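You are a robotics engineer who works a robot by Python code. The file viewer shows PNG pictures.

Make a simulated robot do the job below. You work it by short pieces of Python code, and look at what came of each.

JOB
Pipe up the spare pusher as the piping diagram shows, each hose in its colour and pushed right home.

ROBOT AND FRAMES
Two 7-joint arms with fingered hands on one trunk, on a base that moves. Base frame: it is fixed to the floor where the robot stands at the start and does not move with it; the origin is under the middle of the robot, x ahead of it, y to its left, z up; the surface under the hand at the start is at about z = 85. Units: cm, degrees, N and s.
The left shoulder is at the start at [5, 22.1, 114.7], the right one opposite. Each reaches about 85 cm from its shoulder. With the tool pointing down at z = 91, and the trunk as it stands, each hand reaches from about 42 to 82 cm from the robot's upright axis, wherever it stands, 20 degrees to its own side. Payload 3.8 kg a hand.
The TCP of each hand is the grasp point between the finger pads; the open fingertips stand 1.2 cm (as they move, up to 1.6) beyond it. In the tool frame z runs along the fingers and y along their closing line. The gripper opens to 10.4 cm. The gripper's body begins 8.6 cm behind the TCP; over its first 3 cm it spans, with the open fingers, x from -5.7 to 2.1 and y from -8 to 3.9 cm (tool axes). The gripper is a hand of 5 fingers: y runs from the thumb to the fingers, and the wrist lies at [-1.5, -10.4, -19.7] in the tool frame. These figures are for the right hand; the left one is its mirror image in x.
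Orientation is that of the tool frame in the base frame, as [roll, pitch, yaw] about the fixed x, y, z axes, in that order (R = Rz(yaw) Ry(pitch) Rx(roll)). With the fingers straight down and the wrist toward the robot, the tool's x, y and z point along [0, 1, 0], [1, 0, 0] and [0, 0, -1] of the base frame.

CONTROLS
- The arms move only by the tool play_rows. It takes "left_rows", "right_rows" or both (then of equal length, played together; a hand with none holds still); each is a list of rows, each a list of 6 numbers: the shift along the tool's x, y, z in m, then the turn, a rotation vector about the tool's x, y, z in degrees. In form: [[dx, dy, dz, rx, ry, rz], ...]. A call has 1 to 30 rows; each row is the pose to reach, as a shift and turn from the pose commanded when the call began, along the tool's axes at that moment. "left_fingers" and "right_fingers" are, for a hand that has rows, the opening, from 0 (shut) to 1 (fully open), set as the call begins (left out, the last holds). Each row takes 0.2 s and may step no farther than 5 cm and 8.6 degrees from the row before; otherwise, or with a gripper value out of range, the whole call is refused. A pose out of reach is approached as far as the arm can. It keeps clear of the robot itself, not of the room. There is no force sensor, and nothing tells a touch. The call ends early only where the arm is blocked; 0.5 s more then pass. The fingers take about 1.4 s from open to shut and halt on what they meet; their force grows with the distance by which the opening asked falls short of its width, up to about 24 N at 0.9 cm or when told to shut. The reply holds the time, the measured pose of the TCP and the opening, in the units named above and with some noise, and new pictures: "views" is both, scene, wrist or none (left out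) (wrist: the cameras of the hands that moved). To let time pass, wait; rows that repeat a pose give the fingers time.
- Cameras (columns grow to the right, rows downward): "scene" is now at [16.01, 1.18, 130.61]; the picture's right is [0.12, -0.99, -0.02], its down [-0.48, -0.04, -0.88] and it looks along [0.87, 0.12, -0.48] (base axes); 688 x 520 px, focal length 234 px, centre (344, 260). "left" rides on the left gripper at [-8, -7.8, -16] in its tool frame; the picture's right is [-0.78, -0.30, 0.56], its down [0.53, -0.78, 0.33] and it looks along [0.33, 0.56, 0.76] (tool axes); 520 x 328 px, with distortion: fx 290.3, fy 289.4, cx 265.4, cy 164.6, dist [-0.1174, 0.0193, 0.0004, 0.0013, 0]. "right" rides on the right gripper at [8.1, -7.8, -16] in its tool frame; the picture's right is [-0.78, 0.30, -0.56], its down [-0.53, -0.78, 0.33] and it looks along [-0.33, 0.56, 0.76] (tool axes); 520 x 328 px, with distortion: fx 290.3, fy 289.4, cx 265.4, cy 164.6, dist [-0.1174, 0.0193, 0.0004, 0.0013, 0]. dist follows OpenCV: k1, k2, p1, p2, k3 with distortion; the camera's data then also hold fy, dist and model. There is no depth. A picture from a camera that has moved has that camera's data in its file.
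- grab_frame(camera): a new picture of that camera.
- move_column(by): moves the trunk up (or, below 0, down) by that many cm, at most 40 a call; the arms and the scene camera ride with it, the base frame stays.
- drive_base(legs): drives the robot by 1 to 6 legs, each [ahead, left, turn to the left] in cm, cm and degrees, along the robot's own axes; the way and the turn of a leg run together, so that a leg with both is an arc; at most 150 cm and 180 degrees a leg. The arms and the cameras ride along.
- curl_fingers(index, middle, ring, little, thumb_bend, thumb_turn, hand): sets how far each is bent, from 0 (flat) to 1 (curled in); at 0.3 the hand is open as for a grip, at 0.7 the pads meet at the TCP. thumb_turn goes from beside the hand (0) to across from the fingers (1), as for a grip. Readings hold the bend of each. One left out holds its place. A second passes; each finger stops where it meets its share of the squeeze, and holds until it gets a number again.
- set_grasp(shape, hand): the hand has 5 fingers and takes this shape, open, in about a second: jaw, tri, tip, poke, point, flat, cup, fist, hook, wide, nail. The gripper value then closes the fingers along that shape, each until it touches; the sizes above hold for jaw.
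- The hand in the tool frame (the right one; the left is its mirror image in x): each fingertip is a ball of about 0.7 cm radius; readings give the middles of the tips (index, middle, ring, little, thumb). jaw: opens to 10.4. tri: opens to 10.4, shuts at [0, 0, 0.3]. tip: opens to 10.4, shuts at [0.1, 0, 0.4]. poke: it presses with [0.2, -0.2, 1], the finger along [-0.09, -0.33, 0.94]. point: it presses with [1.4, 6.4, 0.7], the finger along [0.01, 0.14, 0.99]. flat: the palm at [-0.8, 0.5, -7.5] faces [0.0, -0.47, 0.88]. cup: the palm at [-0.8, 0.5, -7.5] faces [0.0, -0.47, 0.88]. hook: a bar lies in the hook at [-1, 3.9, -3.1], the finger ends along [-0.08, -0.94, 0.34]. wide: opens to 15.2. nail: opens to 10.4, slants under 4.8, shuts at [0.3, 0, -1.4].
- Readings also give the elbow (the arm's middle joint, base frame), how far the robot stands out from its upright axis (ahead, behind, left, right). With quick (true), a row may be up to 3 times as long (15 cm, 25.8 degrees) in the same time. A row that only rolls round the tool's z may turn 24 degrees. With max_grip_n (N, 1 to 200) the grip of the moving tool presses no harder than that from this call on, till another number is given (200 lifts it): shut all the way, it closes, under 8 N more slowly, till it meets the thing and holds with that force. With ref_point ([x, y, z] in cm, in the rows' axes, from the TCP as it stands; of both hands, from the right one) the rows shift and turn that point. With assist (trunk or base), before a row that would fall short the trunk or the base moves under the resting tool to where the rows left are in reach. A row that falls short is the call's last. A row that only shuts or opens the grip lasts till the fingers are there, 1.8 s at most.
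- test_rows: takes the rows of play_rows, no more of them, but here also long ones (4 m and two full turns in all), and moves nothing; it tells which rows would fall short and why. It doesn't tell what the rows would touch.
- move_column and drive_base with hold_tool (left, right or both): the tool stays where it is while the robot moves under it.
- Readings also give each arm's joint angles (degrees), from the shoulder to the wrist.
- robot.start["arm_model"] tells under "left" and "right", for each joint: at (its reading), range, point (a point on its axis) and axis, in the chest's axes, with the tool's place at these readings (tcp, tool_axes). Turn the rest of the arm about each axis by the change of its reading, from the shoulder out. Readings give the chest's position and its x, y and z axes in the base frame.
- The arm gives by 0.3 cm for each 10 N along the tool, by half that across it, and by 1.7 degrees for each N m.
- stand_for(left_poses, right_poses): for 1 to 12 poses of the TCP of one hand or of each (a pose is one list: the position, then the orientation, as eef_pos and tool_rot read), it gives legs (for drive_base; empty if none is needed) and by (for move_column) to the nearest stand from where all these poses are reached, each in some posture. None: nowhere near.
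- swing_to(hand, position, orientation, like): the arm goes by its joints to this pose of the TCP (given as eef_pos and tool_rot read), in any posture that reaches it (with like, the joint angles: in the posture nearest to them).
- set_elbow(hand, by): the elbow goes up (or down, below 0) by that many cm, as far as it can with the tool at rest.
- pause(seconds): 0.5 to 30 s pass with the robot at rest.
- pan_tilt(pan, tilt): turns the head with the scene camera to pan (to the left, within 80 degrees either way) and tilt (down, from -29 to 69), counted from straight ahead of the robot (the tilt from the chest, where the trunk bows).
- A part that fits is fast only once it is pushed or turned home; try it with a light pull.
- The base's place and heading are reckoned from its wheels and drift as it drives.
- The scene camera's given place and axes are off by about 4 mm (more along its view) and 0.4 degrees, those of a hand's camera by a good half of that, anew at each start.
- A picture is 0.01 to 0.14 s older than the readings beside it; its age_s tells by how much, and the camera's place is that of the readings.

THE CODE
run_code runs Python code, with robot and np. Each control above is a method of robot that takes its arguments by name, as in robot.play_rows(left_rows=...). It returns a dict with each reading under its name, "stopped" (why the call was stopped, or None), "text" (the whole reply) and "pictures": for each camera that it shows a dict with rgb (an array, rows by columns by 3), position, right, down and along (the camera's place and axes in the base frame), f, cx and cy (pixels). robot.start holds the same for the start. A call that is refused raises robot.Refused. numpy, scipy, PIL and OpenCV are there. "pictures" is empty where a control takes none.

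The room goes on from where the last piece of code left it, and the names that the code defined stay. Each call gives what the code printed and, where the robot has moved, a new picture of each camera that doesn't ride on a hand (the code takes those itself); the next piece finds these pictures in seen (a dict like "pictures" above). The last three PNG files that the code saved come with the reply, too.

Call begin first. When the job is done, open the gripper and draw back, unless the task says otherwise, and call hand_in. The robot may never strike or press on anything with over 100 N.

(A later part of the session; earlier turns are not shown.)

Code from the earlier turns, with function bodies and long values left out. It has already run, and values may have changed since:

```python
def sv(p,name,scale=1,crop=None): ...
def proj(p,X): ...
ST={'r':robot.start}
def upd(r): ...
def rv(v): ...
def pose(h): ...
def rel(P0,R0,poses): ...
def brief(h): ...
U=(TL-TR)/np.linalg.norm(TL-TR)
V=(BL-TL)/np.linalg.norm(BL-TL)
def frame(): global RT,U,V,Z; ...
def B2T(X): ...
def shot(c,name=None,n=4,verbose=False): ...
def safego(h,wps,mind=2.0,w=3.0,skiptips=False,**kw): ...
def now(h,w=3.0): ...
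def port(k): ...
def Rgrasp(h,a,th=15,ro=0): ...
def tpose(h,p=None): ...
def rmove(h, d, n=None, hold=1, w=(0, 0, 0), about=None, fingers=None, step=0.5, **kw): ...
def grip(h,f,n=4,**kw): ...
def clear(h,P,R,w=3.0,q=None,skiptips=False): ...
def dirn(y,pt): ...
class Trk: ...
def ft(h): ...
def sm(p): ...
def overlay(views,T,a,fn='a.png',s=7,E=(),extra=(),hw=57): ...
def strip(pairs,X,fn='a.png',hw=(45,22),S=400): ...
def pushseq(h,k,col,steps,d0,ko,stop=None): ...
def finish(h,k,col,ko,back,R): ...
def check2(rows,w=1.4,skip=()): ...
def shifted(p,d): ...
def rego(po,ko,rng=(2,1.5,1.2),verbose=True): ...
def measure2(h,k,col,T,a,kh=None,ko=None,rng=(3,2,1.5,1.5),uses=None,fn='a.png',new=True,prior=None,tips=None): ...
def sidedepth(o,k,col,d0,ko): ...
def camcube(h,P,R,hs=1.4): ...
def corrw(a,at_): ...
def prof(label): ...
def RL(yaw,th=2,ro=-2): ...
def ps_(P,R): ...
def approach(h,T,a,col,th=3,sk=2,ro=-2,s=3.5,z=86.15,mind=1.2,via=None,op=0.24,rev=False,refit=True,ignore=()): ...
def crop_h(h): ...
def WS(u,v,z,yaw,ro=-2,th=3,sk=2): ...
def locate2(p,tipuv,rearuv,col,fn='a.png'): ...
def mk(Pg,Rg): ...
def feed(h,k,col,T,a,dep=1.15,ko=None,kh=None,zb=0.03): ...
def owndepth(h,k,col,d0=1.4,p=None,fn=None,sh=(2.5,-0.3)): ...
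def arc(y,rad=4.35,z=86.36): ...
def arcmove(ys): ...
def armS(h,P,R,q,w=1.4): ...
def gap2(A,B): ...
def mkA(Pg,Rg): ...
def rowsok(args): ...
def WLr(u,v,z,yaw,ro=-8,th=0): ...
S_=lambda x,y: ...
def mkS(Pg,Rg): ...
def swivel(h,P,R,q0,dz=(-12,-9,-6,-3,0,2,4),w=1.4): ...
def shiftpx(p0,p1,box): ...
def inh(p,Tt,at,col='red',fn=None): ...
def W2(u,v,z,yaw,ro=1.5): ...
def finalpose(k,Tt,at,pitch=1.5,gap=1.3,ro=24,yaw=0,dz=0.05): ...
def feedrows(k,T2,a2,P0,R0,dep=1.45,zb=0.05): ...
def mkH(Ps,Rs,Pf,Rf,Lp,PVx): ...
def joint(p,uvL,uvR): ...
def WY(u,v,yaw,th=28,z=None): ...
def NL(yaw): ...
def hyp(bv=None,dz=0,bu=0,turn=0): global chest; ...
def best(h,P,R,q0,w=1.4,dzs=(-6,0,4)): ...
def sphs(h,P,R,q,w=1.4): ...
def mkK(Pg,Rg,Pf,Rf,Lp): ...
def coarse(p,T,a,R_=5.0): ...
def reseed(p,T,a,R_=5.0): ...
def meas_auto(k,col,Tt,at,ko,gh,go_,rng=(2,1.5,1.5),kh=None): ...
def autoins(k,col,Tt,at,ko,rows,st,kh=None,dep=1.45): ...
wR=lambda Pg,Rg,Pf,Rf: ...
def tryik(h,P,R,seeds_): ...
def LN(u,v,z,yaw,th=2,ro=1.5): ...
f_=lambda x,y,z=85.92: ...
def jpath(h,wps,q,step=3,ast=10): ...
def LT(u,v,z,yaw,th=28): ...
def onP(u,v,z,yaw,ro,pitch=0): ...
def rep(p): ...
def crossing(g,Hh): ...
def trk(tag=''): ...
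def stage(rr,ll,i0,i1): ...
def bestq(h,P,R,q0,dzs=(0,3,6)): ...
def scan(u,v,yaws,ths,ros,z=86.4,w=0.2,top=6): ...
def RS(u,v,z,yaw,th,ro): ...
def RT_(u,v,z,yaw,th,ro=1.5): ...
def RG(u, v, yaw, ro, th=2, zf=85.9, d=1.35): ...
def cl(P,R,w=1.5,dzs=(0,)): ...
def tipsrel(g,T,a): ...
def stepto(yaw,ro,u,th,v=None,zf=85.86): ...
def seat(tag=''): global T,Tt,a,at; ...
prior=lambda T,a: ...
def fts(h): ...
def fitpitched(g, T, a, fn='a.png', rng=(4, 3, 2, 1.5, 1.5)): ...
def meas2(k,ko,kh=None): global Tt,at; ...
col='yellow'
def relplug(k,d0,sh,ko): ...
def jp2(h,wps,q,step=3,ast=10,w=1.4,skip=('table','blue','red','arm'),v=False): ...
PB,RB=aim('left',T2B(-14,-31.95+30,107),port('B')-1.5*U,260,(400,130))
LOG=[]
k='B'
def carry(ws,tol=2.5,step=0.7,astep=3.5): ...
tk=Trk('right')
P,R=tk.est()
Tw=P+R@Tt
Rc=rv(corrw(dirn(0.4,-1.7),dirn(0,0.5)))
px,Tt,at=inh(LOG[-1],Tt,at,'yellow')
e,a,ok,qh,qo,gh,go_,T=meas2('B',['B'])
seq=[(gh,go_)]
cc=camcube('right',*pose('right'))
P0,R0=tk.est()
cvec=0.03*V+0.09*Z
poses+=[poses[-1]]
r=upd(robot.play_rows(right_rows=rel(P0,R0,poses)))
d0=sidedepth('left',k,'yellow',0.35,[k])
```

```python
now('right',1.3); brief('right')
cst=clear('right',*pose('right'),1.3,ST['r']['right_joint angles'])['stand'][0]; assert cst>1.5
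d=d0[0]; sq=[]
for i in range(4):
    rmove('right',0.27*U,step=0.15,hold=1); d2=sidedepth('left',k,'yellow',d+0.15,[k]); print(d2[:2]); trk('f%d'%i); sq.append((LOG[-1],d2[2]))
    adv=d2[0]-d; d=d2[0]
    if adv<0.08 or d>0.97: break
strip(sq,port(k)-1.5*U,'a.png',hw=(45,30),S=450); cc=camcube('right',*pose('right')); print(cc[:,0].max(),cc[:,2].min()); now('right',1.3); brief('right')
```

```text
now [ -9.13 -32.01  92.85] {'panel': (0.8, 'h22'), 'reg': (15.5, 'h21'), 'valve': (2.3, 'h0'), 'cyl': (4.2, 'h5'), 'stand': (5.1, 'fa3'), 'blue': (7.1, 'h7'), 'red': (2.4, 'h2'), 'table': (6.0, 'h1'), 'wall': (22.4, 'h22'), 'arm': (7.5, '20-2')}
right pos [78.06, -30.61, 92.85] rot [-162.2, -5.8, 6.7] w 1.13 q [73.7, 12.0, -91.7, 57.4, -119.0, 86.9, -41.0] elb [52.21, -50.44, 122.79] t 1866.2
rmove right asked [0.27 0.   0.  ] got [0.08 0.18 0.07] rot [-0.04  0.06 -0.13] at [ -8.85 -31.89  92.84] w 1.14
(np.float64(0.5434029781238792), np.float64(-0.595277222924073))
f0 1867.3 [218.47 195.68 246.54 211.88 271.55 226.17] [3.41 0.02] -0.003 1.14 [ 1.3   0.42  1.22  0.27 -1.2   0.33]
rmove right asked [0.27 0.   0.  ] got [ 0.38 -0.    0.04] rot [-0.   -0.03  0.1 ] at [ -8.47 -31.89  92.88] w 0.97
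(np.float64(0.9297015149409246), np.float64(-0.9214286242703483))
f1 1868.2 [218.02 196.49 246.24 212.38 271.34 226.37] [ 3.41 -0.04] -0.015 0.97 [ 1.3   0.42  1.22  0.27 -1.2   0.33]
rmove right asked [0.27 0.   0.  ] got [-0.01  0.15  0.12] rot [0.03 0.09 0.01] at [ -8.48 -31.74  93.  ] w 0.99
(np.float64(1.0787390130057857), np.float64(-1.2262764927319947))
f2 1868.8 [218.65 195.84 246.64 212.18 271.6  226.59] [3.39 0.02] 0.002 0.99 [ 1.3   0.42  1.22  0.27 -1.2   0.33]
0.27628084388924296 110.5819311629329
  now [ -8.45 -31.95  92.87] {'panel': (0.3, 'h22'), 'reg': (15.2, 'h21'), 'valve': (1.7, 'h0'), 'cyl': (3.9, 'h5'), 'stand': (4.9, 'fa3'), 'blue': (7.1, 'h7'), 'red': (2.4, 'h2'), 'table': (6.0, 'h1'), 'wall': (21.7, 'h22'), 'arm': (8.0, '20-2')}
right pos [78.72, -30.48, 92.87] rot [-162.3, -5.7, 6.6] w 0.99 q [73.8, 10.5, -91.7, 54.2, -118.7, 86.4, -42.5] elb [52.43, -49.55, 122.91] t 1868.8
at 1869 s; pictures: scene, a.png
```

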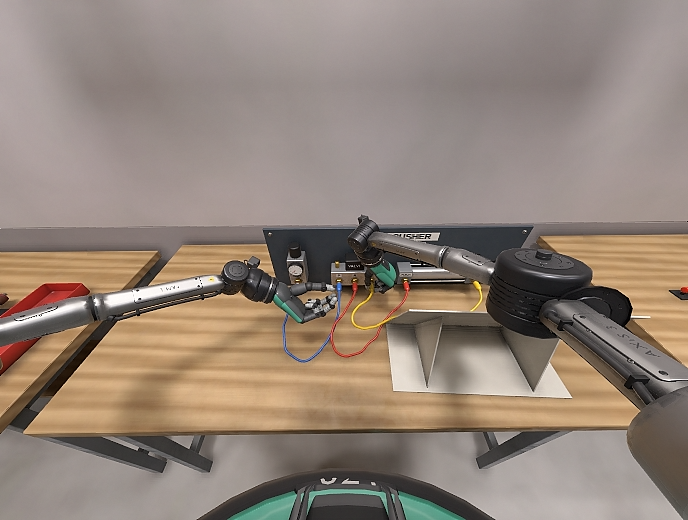

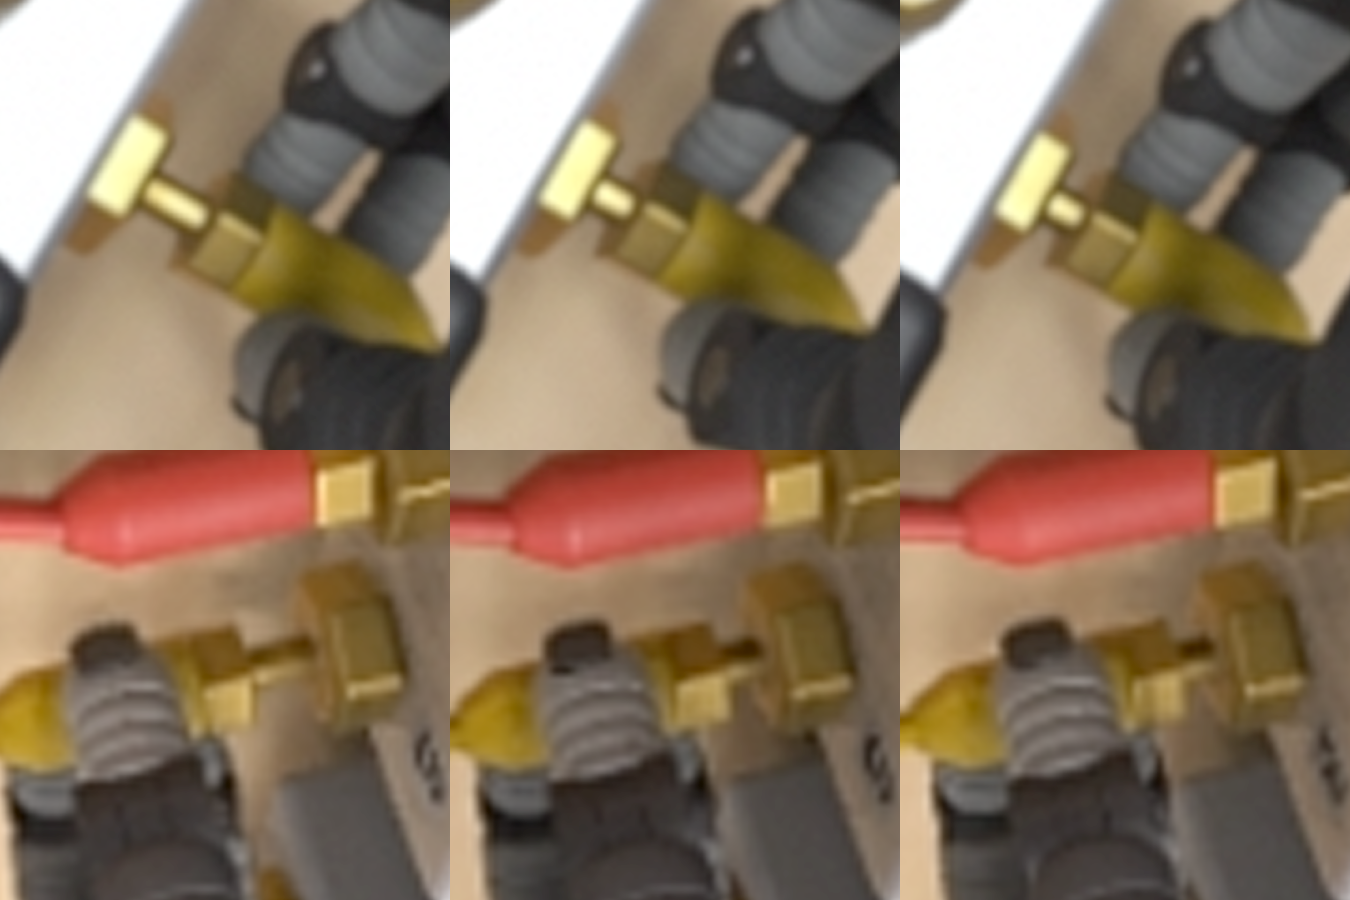

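```python
P0,R0=pose('right'); P1=P0-2.1*U-3*R0[:,2]; PL,RL=pose('left')
for th in (20,26):
    Rp=Rgrasp('right',U,th,22); Xc=port(k)+(1.0-5.0)*U+[0,0,-0.12]; Pp=Xc-Rp@np.array([0,-0.05,0.35]); print('th',th)
    check2({'right':[(P1,R0),(Pp-2.5*Rp[:,2],Rp),(Pp,Rp)],'left':[(PL,RL)]*3},w=2.5)
check2({'right':[(P1,R0)],'left':[(PL,RL)]},w=10.4)
```

```text
th 20
0 ('r', [-10.8, -32.9, 95.7], np.float64(0.0), {}) ('l', [-19.3, -20.1, 102.5], np.float64(0.0), {}) arm 9.0
1 ('r', [-10.9, -33.0, 94.8], np.float64(0.0), {}) ('l', [-19.3, -20.1, 102.5], np.float64(0.0), {}) arm 7.9
2 ('r', [-10.0, -32.1, 92.7], np.float64(0.0), {'stand': (2.7, 'fa4'), 'red': (2.1, 'h2')}) ('l', [-19.3, -20.1, 102.5], np.float64(0.0), {}) arm 6.1
{'right': array([  70.75,   21.69,  -91.81,   75.76, -128.83,   81.83,  -20.53]), 'left': array([ 68.12,  54.14, -93.23,  98.1 , -47.24,  36.22, -58.71])}
th 26
0 ('r', [-10.8, -32.9, 95.7], np.float64(0.0), {}) ('l', [-19.3, -20.1, 102.5], np.float64(0.0), {}) arm 9.0
1 ('r', [-11.1, -33.0, 94.7], np.float64(0.0), {'stand': (2.7, 'fa5')}) ('l', [-19.3, -20.1, 102.5], np.float64(0.0), {}) arm 7.2
2 ('r', [-10.0, -32.1, 92.7], np.float64(0.0), {'stand': (1.6, 'fa4'), 'red': (2.1, 'h2')}) ('l', [-19.3, -20.1, 102.5], np.float64(0.0), {}) arm 5.3
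{'right': array([  69.5 ,   23.04,  -92.47,   79.85, -134.85,   81.27,  -13.21]), 'left': array([ 68.12,  54.14, -93.23,  98.1 , -47.24,  36.22, -58.71])}
0 ('r', [-10.8, -32.9, 95.7], np.float64(0.0), {'red': (2.7, 'h4')}) ('l', [-19.3, -20.1, 102.5], np.float64(0.0), {}) arm 6.8
{'right': array([  75.78,   17.91,  -90.91,   67.99, -117.87,   91.11,  -37.95]), 'left': array([ 68.12,  54.14, -93.23,  98.1 , -47.23,  36.22, -58.71])}
at 1869 s; pictures: none, as the robot has not moved
```

```python
h='right'
rmove(h,-0.35*U,step=0.2); grip(h,0.25,5)
P0,R0=tpose(h); rmove(h,-1.8*U-3.0*R0[:,2],step=0.6)
upd(robot.set_elbow(hand=h,by=7)); brief(h); now(h,2.5)
upd(robot.set_grasp(shape='tip',hand=h)); grip(h,0.25,4)
Rp=Rgrasp('right',U,26,22); Xc=port(k)+(1.0-5.0-0.15)*U+[0,0,-0.05]; Pp=Xc-Rp@np.array([0,-0.05,0.35])
r=safego(h,[(Pp-2.0*Rp[:,2],Rp)],step=1,astep=3,mind=1.5,w=2.5); assert r; now(h,2.5)
T,a,Xh,P,R,gh,go_,qo=relplug(k,0.98,(2.4,2.2),[k]); sv(gh,'a.png',2)
```

```text
rmove right asked [-0.35  0.    0.  ] got [ 0.04 -0.16 -0.11] rot [-0.01 -0.29  0.09] at [ -8.44 -31.9   92.89] w 0.99
grip 2.53 [0.6, 0.6, 0.95, 0.96, 0.61, 1.0] [[0.9, 2.02, 0.4], [-0.9, 1.98, 0.39], [0.08, -2.1, 0.28]]
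rmove right asked [-2.1  -0.92  2.84] got [-2.1  -0.89  2.92] rot [ 0.03  0.   -0.08] at [-10.47 -32.8   95.81] w 2.53
right pos [76.9, -31.45, 95.73] rot [-162.2, -6.1, 6.7] w 2.54 q [91.3, 14.2, -116.5, 67.9, -96.1, 77.7, -33.8] elb [53.47, -51.61, 130.54] t 1874.5
  now [-10.37 -32.72  95.73] {'panel': (3.9, 'h22'), 'reg': (18.1, 'h21'), 'valve': (3.5, 'h0'), 'cyl': (5.2, 'h5'), 'stand': (6.8, 'h11'), 'blue': (8.3, 'h2'), 'red': (4.2, 'h2'), 'table': (8.7, 'h1'), 'wall': (23.7, 'h22'), 'arm': (9.1, '19-2')}
grip 2.68 [0.6, 0.93, 0.95, 0.96, 0.6, 1.0] [[0.05, 2.03, 0.36], [-0.88, -0.36, -4.7], [0.06, -2.11, 0.27]]
path: worst clearance ('stand', 3.0, 'h13', 2) ik err 0.02 q end [  91.63   20.73 -120.37   85.9  -115.1    68.96   -1.45]
right pos [76.12, -31.64, 94.46] rot [-155.6, -23.8, -4.3] w 2.68 q [92.2, 20.9, -121.0, 86.4, -114.6, 68.4, -1.1] elb [52.98, -55.1, 130.62] t 1880.0
  now [-11.16 -32.83  94.46] {'panel': (9.2, 'h22'), 'reg': (19.2, 'h8'), 'valve': (4.4, 'h0'), 'cyl': (6.6, 'h3'), 'stand': (2.9, 'h13'), 'blue': (8.1, 'h2'), 'red': (3.6, 'h2'), 'table': (7.1, 'h1'), 'wall': (30.7, 'h22'), 'arm': (7.1, '20-2')}
port offset px [-2.34  0.41] grow 0.22 n 70 mad 0.09
port offset px [-0.86  0.49] grow -0.06 n 39 mad 0.18
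plug tip [ -4.98 -31.95  92.51] yaw,pitch [-2.23 -0.71] n [35, 35] sd [0.02 0.05 0.06 0.83 1.12]
rear point in tool [ 0.04 -0.3   2.47] shift [-0.07  0.18  0.  ] px [0.06 2.61]
at 1880 s; pictures: scene, b.png, a.png
```

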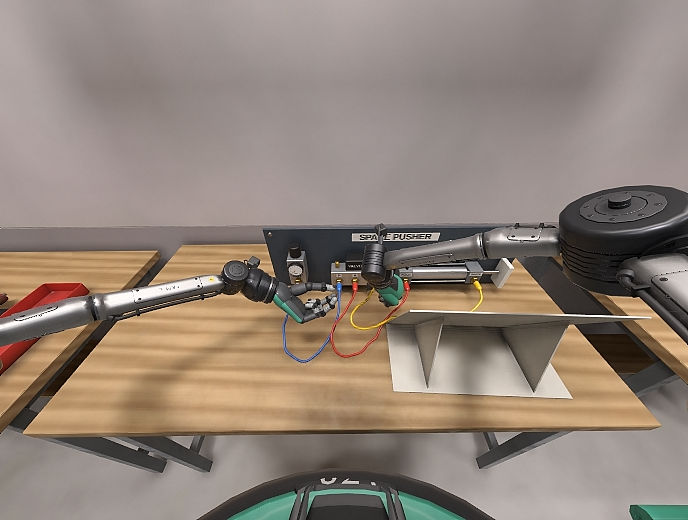

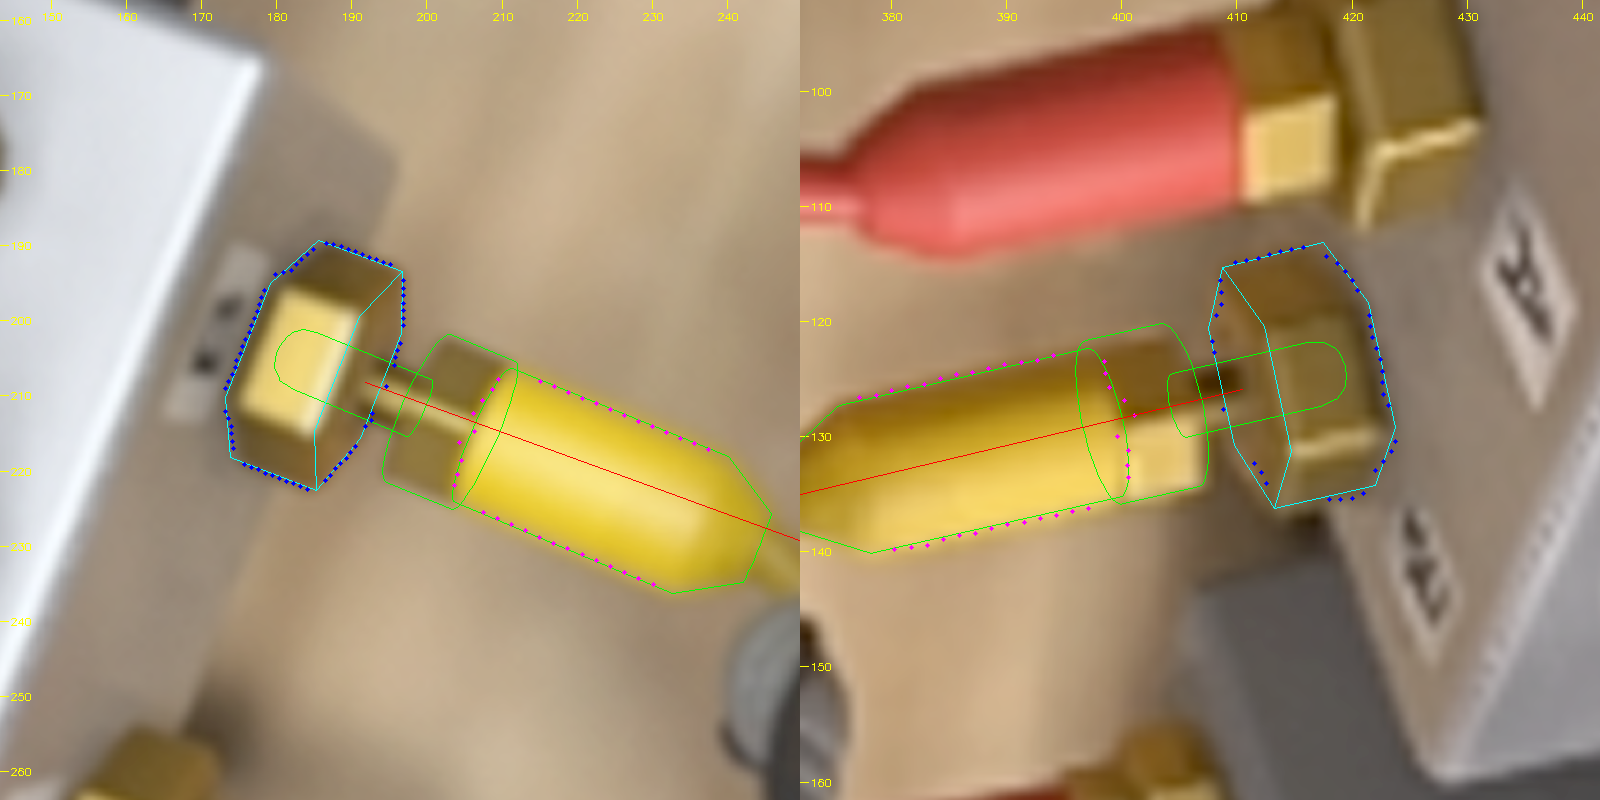

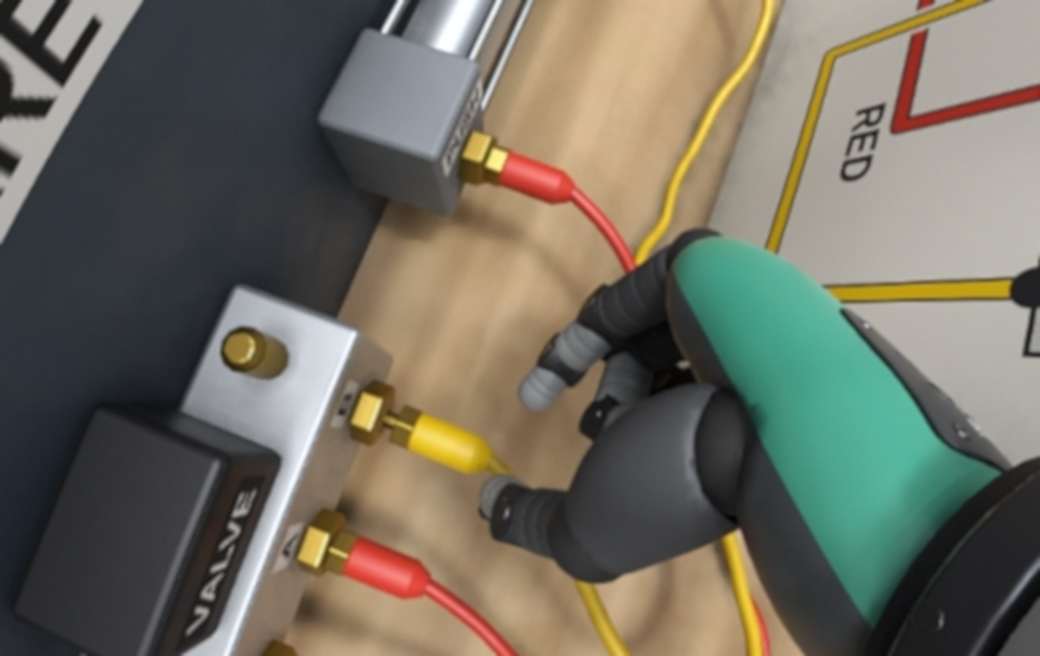

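```python
tk=Trk('right'); P,R=tk.est(); tk.to(P+R@np.array([0.04,-0.25,2.08]),step=0.5); now(h,2.5)
T,a,Xh,P,R,gh,go_,qo=relplug(k,0.92,(0.3,2.5),[k])
f=np.array(ST['r']['right_fingertips'])[[0,4]]; Pm=P-(Xh-(T-5*a))
print([proj(qo,Pm+R@x) for x in f],proj(qo,T-5*a)); strip([(gh,go_)],port(k)-2.5*U,'c.png',hw=(50,35),S=600); sv(go_,'a.png',10,(350,105,430,160))
```

```text
to [-10.22 -31.83  92.86] meas-target [-0.03 -0.04 -0.09] [ 0.09 -0.1  -0.09] [0.03 0.01 0.03] w 2.68
  now [-10.12 -31.93  92.77] {'panel': (7.5, 'h22'), 'reg': (18.1, 'h8'), 'valve': (3.3, 'h0'), 'cyl': (6.1, 'h5'), 'stand': (2.9, 'h13'), 'blue': (6.7, 'h2'), 'red': (1.9, 'h2'), 'table': (5.4, 'h1'), 'wall': (29.6, 'h22'), 'arm': (5.5, '21-2')}
port offset px [1.86 0.8 ] grow 0.2 n 78 mad 0.11
port offset px [-0.86  0.43] grow -0.18 n 38 mad 0.16
plug tip [ -4.99 -31.94  92.51] yaw,pitch [-1.96 -1.42] n [35, 31] sd [0.02 0.05 0.07 0.82 1.27]
rear point in tool [-0.05 -0.19  0.23] shift [-0.21  0.16  0.  ] px [2.16 3.3 ]
[array([371.37, 136.01]), array([375.39, 133.34])] [372.27 135.21]
at 1881 s; pictures: scene, b.png, c.png, a.png
```

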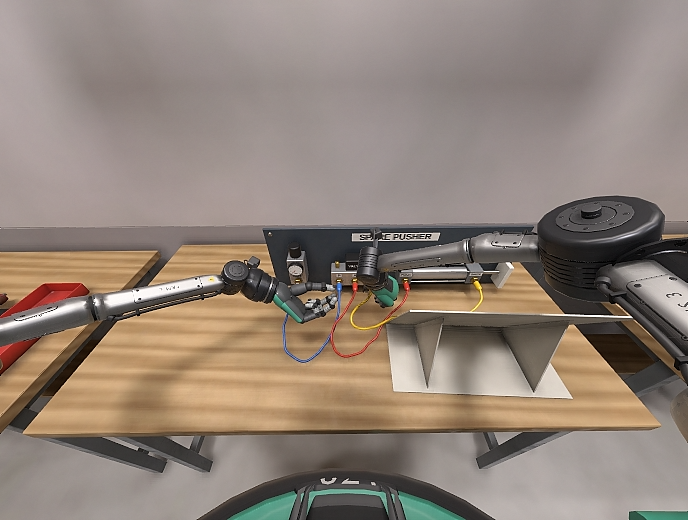

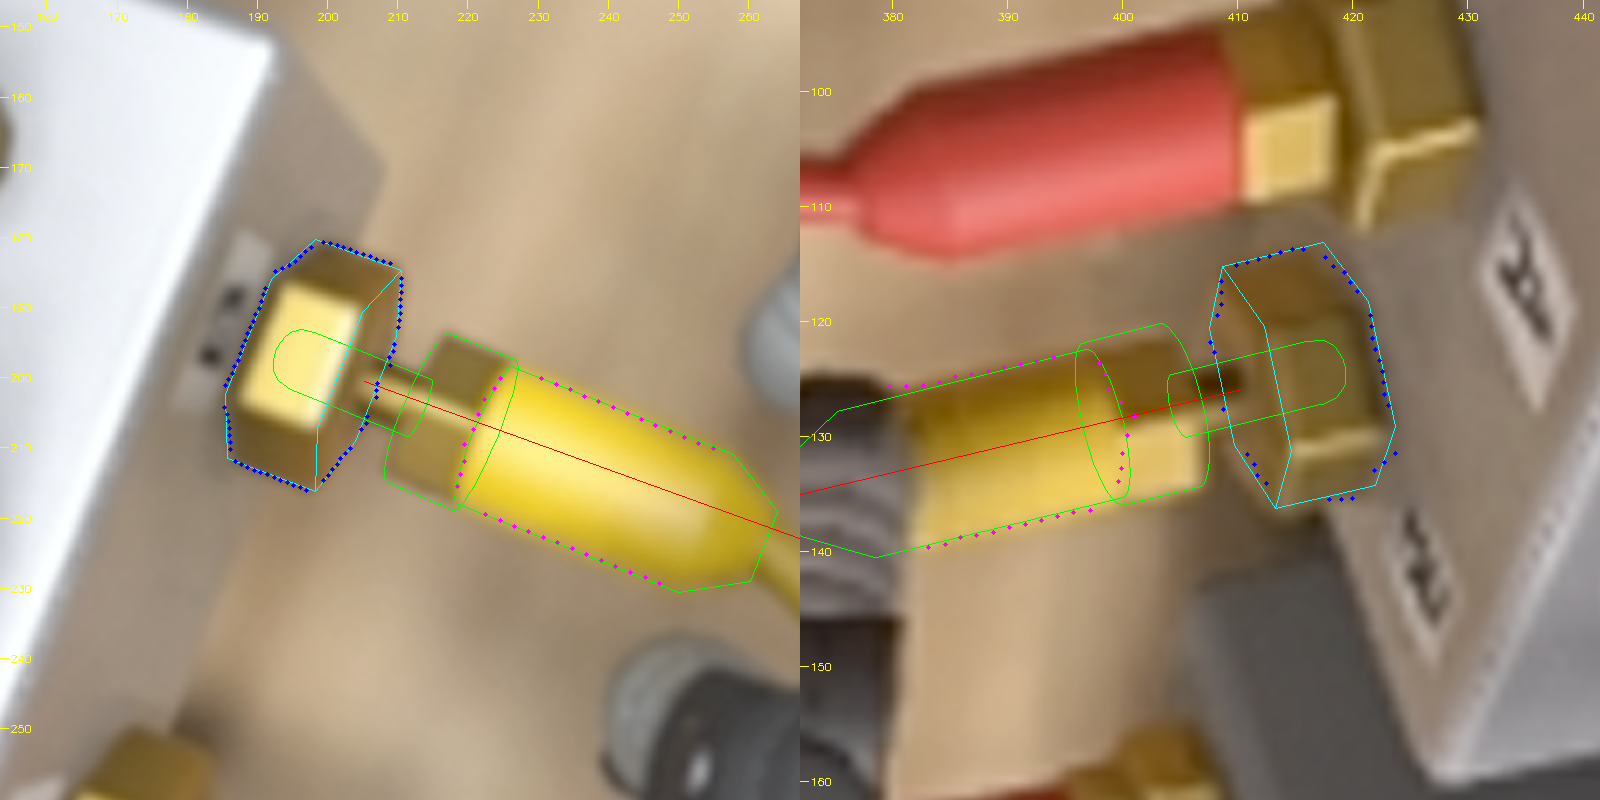

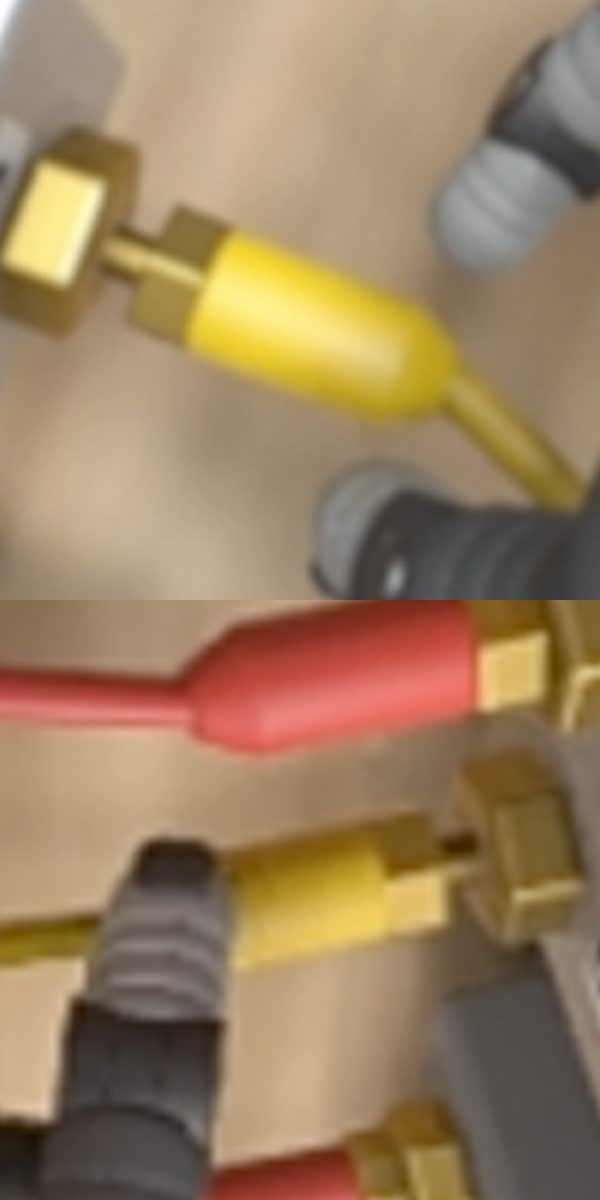

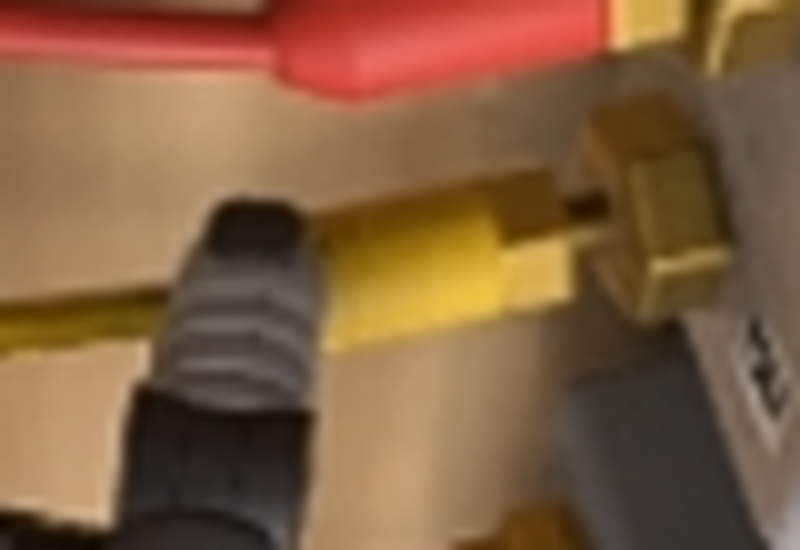

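```python
P,R=tk.est(); tk.to(P+R@np.array([-0.03,-0.1,-0.15]),step=0.2)
s1=(shot('right',n=1),shot('left',n=1))
grip('right',0,8,max_grip_n=20); s2=(shot('right',n=1),shot('left',n=1)); print(sidedepth('left',k,col,0.92,[k])[:2]); now(h,0.5)
strip([s1,s2],port(k)-2.5*U,'a.png',hw=(50,35),S=600)
```

```text
to [-10.29 -31.82  92.97] meas-target [-0.05 -0.09  0.09] [-0.09 -0.1   0.05] [ 0.03 -0.07  0.07] w 2.68
grip 0.3 [0.69, 1.0, 1.0, 1.0, 0.69, 1.0] [[0.14, 0.79, 0.41], [-0.88, -0.29, -5.8], [-0.1, -0.89, 0.29]]
(np.float64(0.8702402177216452), np.float64(-1.03524065628844))
  now [-10.39 -31.8   92.93] {'panel': (7.8, 'h22'), 'reg': (18.4, 'h8'), 'valve': (3.6, 'h0'), 'cyl': (6.7, 'h5'), 'stand': (2.8, 'h13'), 'blue': (7.4, 'h7'), 'red': (2.6, 'h2'), 'table': (5.9, 'h1'), 'wall': (29.9, 'h22'), 'arm': (5.4, '20-2')}
at 1885 s; pictures: scene, a.png
```

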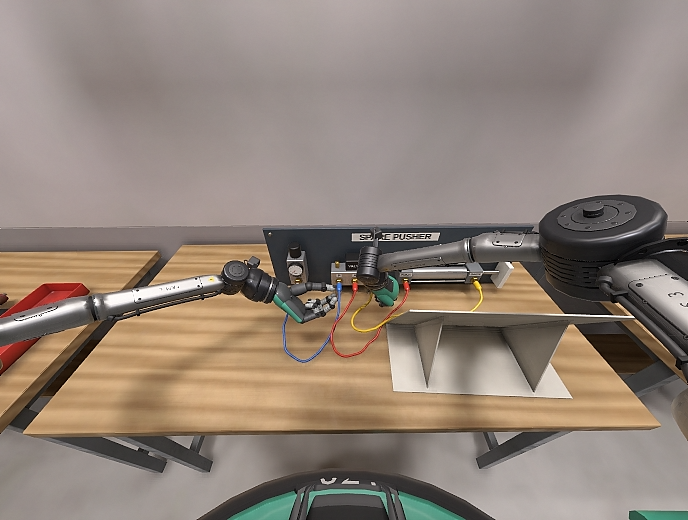

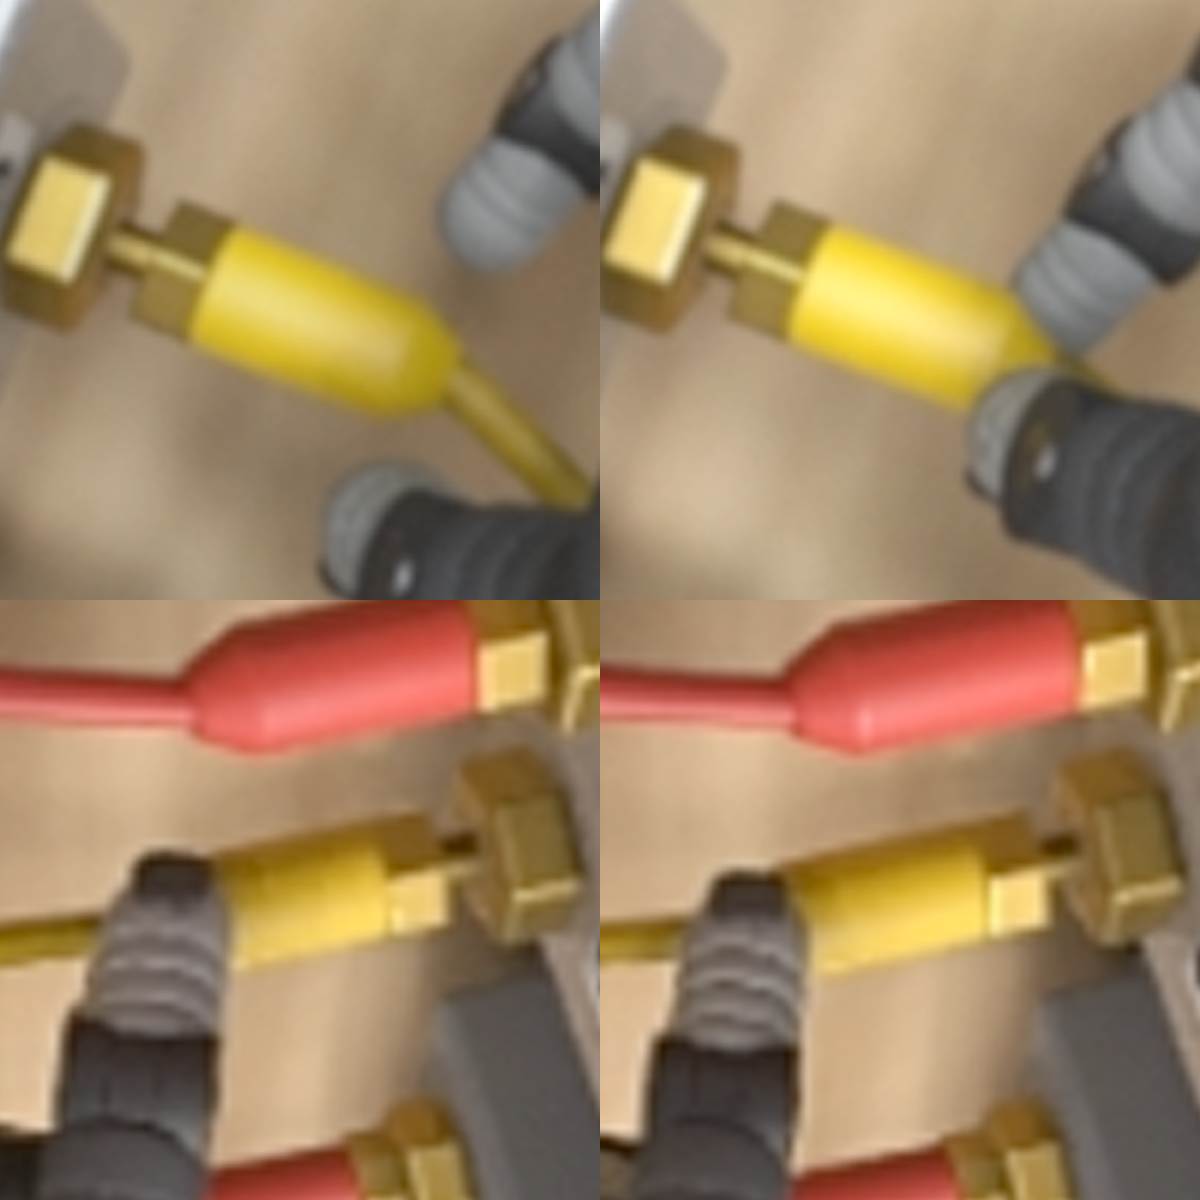

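```python
d=pushseq('right',k,col,[(0.45,0,0.02),(0.45,0,0.05),(0.25,0,0)],0.9,[k],stop=1.42); print(owndepth('right',k,col,min(d,1.48),sh=(2.2,3.0),fn='b.png'))
```

```text
rmove right asked [0.45 0.   0.02] got [ 0.06 -0.11 -0.01] rot [-0.11  0.22 -0.05] at [-10.35 -32.02  92.96] w 0.22
   depth 0.90 pitch 0.8 chest -0.0133 [[0.14, 0.79, 0.41], [-0.01, -0.93, 0.27]]
rmove right asked [0.45 0.   0.05] got [ 0.18  0.14 -0.04] rot [0.01 0.13 0.07] at [-10.16 -31.88  92.92] w 0.22
   depth 1.08 pitch 1.1 chest -0.0127 [[0.14, 0.79, 0.41], [-0.17, -0.92, 0.34]]
rmove right asked [ 0.25 -0.    0.  ] got [ 0.45  0.02 -0.02] rot [ 0.05 -0.21  0.06] at [ -9.71 -31.86  92.9 ] w 0.22
   depth 1.46 pitch 1.3 chest -0.0134 [[0.14, 0.79, 0.41], [-0.17, -0.92, 0.34]]
(1.458, array([-1.1,  0.2]))
at 1888 s; pictures: scene, a.png, b.png
```

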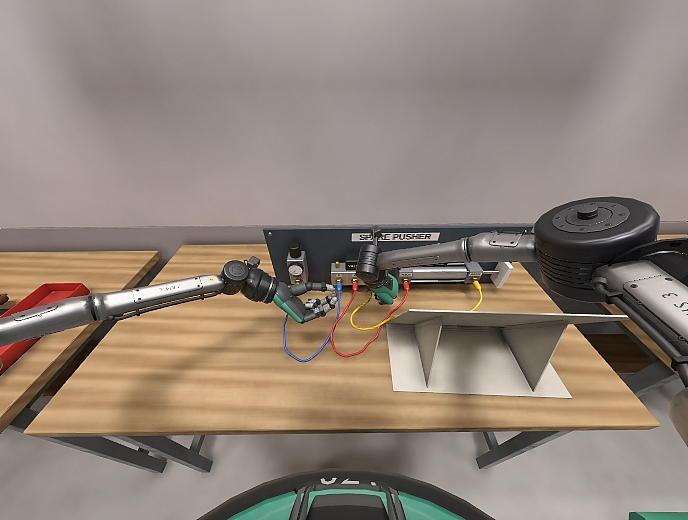

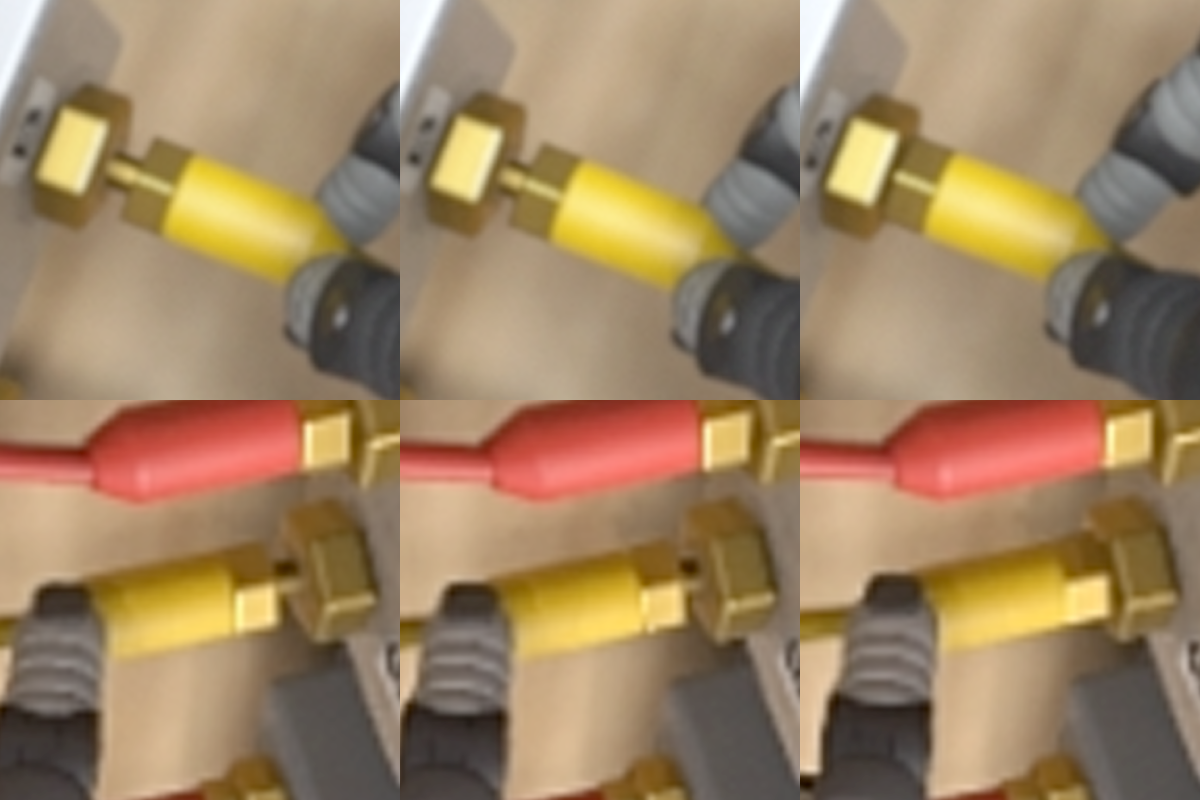

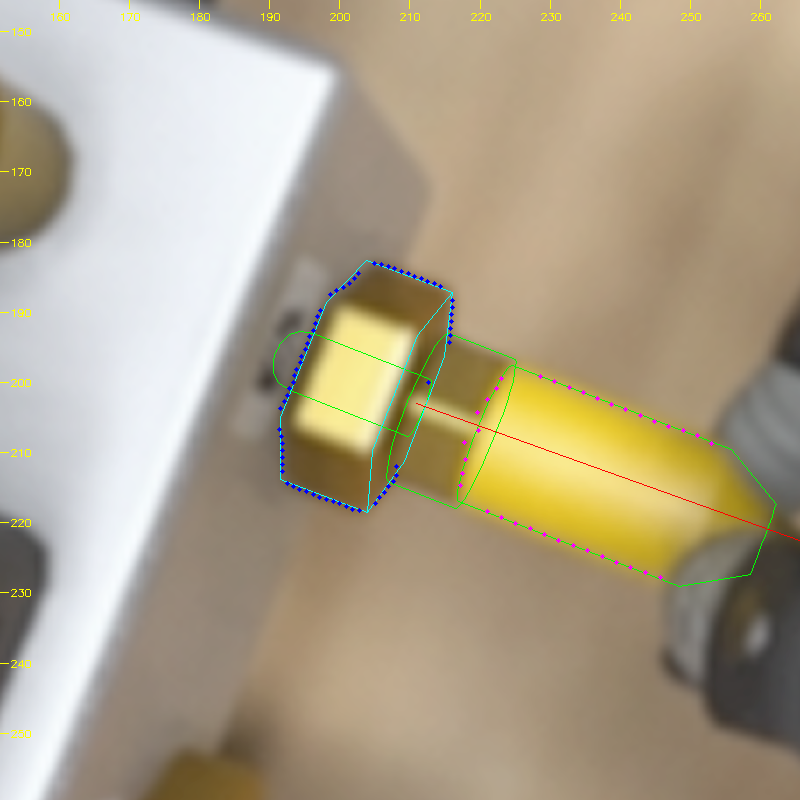

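```python
sq=[]
for s_ in [(0.16,0,0),(0.14,0,0),(0.12,0,0),(0.1,0,0)]:
    rmove('right',RT@np.array(s_,float),step=0.15,hold=1); p=shot('right',n=2); dd=sidedepth('left',k,col,1.45,[k]); print(owndepth('right',k,col,1.47,p=p,sh=(2.2,3.0),fn='b.png'),dd[:2],ft('right')); sq.append((p,dd[2]))
strip(sq,port(k)-1.2*U,'a.png',hw=(36,24),S=380); now(h,0.5)
```

```text
rmove right asked [ 0.16 -0.    0.  ] got [-0.02 -0.12  0.11] rot [-0.1   0.16  0.01] at [ -9.73 -31.98  93.01] w 0.22
(1.498, array([-0.7,  0.2])) (np.float64(1.4395135885696613), np.float64(0.22430353972310083)) [[0.14, 0.79, 0.41], [-0.06, -0.9, 0.24]]
rmove right asked [0.14 0.   0.  ] got [0.01 0.01 0.02] rot [-0.04  0.07 -0.05] at [ -9.72 -31.96  93.03] w 0.22
(1.495, array([-0.8, -0. ])) (np.float64(1.4962020284597837), np.float64(0.04393012798801768)) [[0.14, 0.79, 0.41], [-0.06, -0.9, 0.24]]
rmove right asked [ 0.12 -0.    0.  ] got [ 0.05  0.03 -0.04] rot [0.09 0.03 0.08] at [ -9.68 -31.94  92.99] w 0.22
(1.502, array([-0.7, -0.1])) (np.float64(1.510749509750727), np.float64(-0.05327922315641332)) [[0.14, 0.79, 0.41], [-0.06, -0.9, 0.24]]
rmove right asked [0.1 0.  0. ] got [0.01 0.01 0.  ] rot [-0.02  0.06 -0.05] at [ -9.67 -31.93  92.99] w 0.23
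(1.504, array([-0.7, -0.1])) (np.float64(1.4753729385919259), np.float64(-0.5929750945755861)) [[0.14, 0.79, 0.41], [-0.06, -0.9, 0.24]]
  now [ -9.79 -31.9   93.  ] {'panel': (7.1, 'h22'), 'reg': (18.3, 'h8'), 'valve': (3.0, 'h0'), 'cyl': (6.1, 'h5'), 'stand': (3.4, 'h13'), 'blue': (7.5, 'h7'), 'red': (2.7, 'h2'), 'table': (6.0, 'h1'), 'wall': (29.1, 'h22'), 'arm': (5.4, '21-2')}
at 1890 s; pictures: scene, b.png, a.png
```

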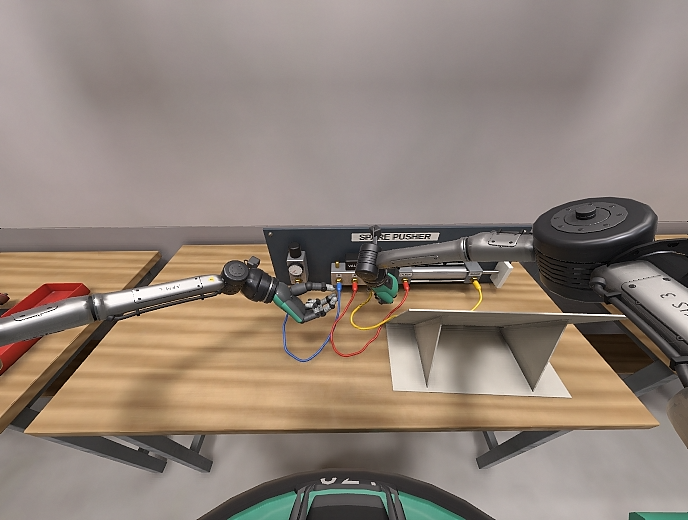

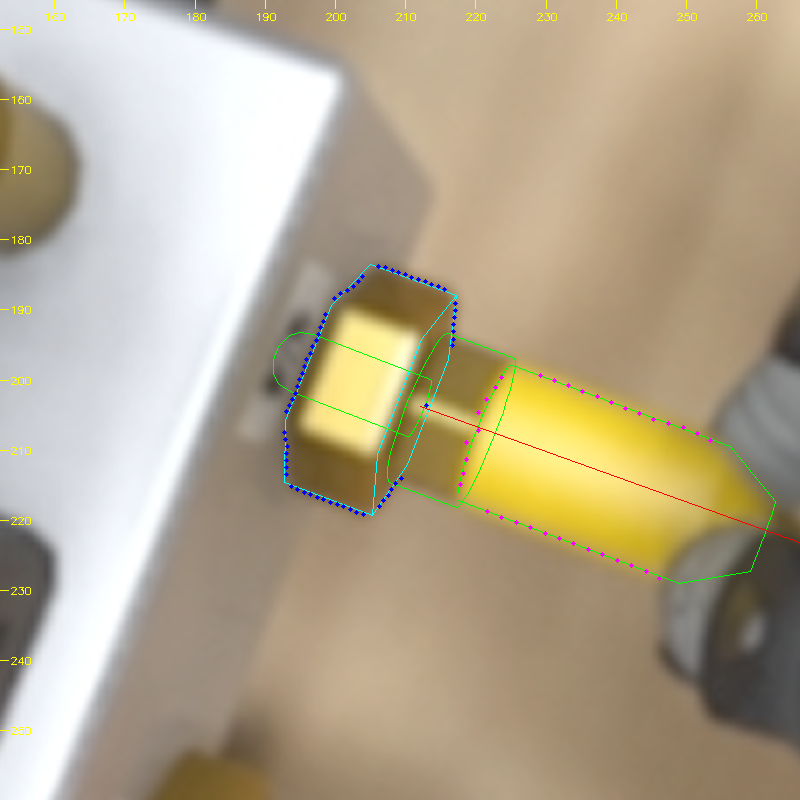

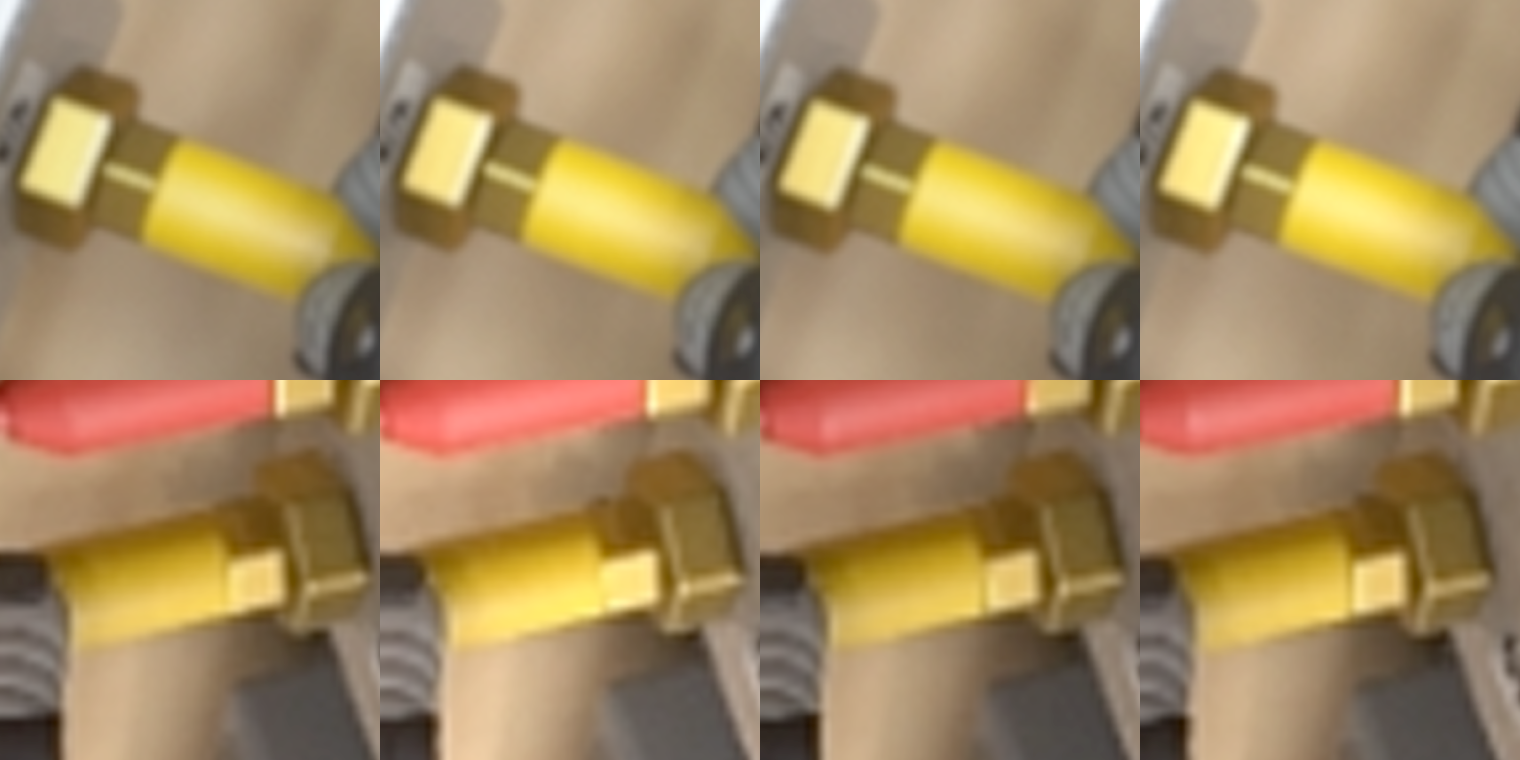

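```python
finish('right',k,col,[k],0.85,Rp); print(owndepth('right',k,col,1.48,sh=(2.2,3.0),fn='b.png')); now('right',2.5)
g=shot('right',n=3); sv(g,'c.png',2)
```

```text
rmove right asked [-0.85  0.    0.  ] got [-0.13  0.05  0.05] rot [ 0.01 -0.39 -0.12] at [ -9.79 -31.87  93.04] w 0.23
grip 2.92 [0.59, 0.93, 0.95, 0.96, 0.59, 1.0] [[0.03, 2.01, 0.4], [-0.83, -0.38, -4.65], [-0.03, -2.03, 0.25]]
released: depth 1.54
to [ -8.22 -32.13  92.81] meas-target [ 0.01  0.07 -0.05] [ 0.09  0.09 -0.08] [-0.24  0.26  0.11] w 2.92
grip 1.23 [0.68, 1.0, 1.0, 1.0, 0.64, 1.0] [[0.09, 0.97, 0.39], [-0.76, -0.2, -5.97], [0.06, -1.65, 0.28]]
rmove right asked [-0.3  0.   0. ] got [ 0.05 -0.06  0.05] rot [ 0.04 -0.11 -0.03] at [ -8.16 -32.14  92.82] w 1.19
rmove right asked [ 0.3 -0.   0. ] got [-0.22  0.05 -0.01] rot [ 0.11  0.03 -0.03] at [ -8.38 -32.09  92.81] w 1.19
grip 2.51 [0.59, 0.93, 0.95, 0.97, 0.6, 1.0] [[-0.04, 2.08, 0.42], [-0.88, -0.42, -4.7], [0.04, -2.13, 0.28]]
rmove right asked [-1.53 -1.17  2.92] got [-1.35 -1.16  3.  ] rot [-0.08  0.02  0.1 ] at [ -9.72 -33.27  95.82] w 2.51
pull test depths 1.57 1.56 1.53
(1.492, array([ 0.2, -0.2]))
  now [ -9.73 -33.27  95.75] {'panel': (8.0, 'h0'), 'reg': (19.3, 'h8'), 'valve': (3.0, 'h0'), 'cyl': (5.2, 'h3'), 'stand': (4.8, 'h13'), 'blue': (8.9, 'h2'), 'red': (4.7, 'h2'), 'table': (8.4, 'h1'), 'wall': (29.3, 'h22'), 'arm': (8.1, '20-2')}
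at 1903 s; pictures: scene, a.png, b.png, c.png
```

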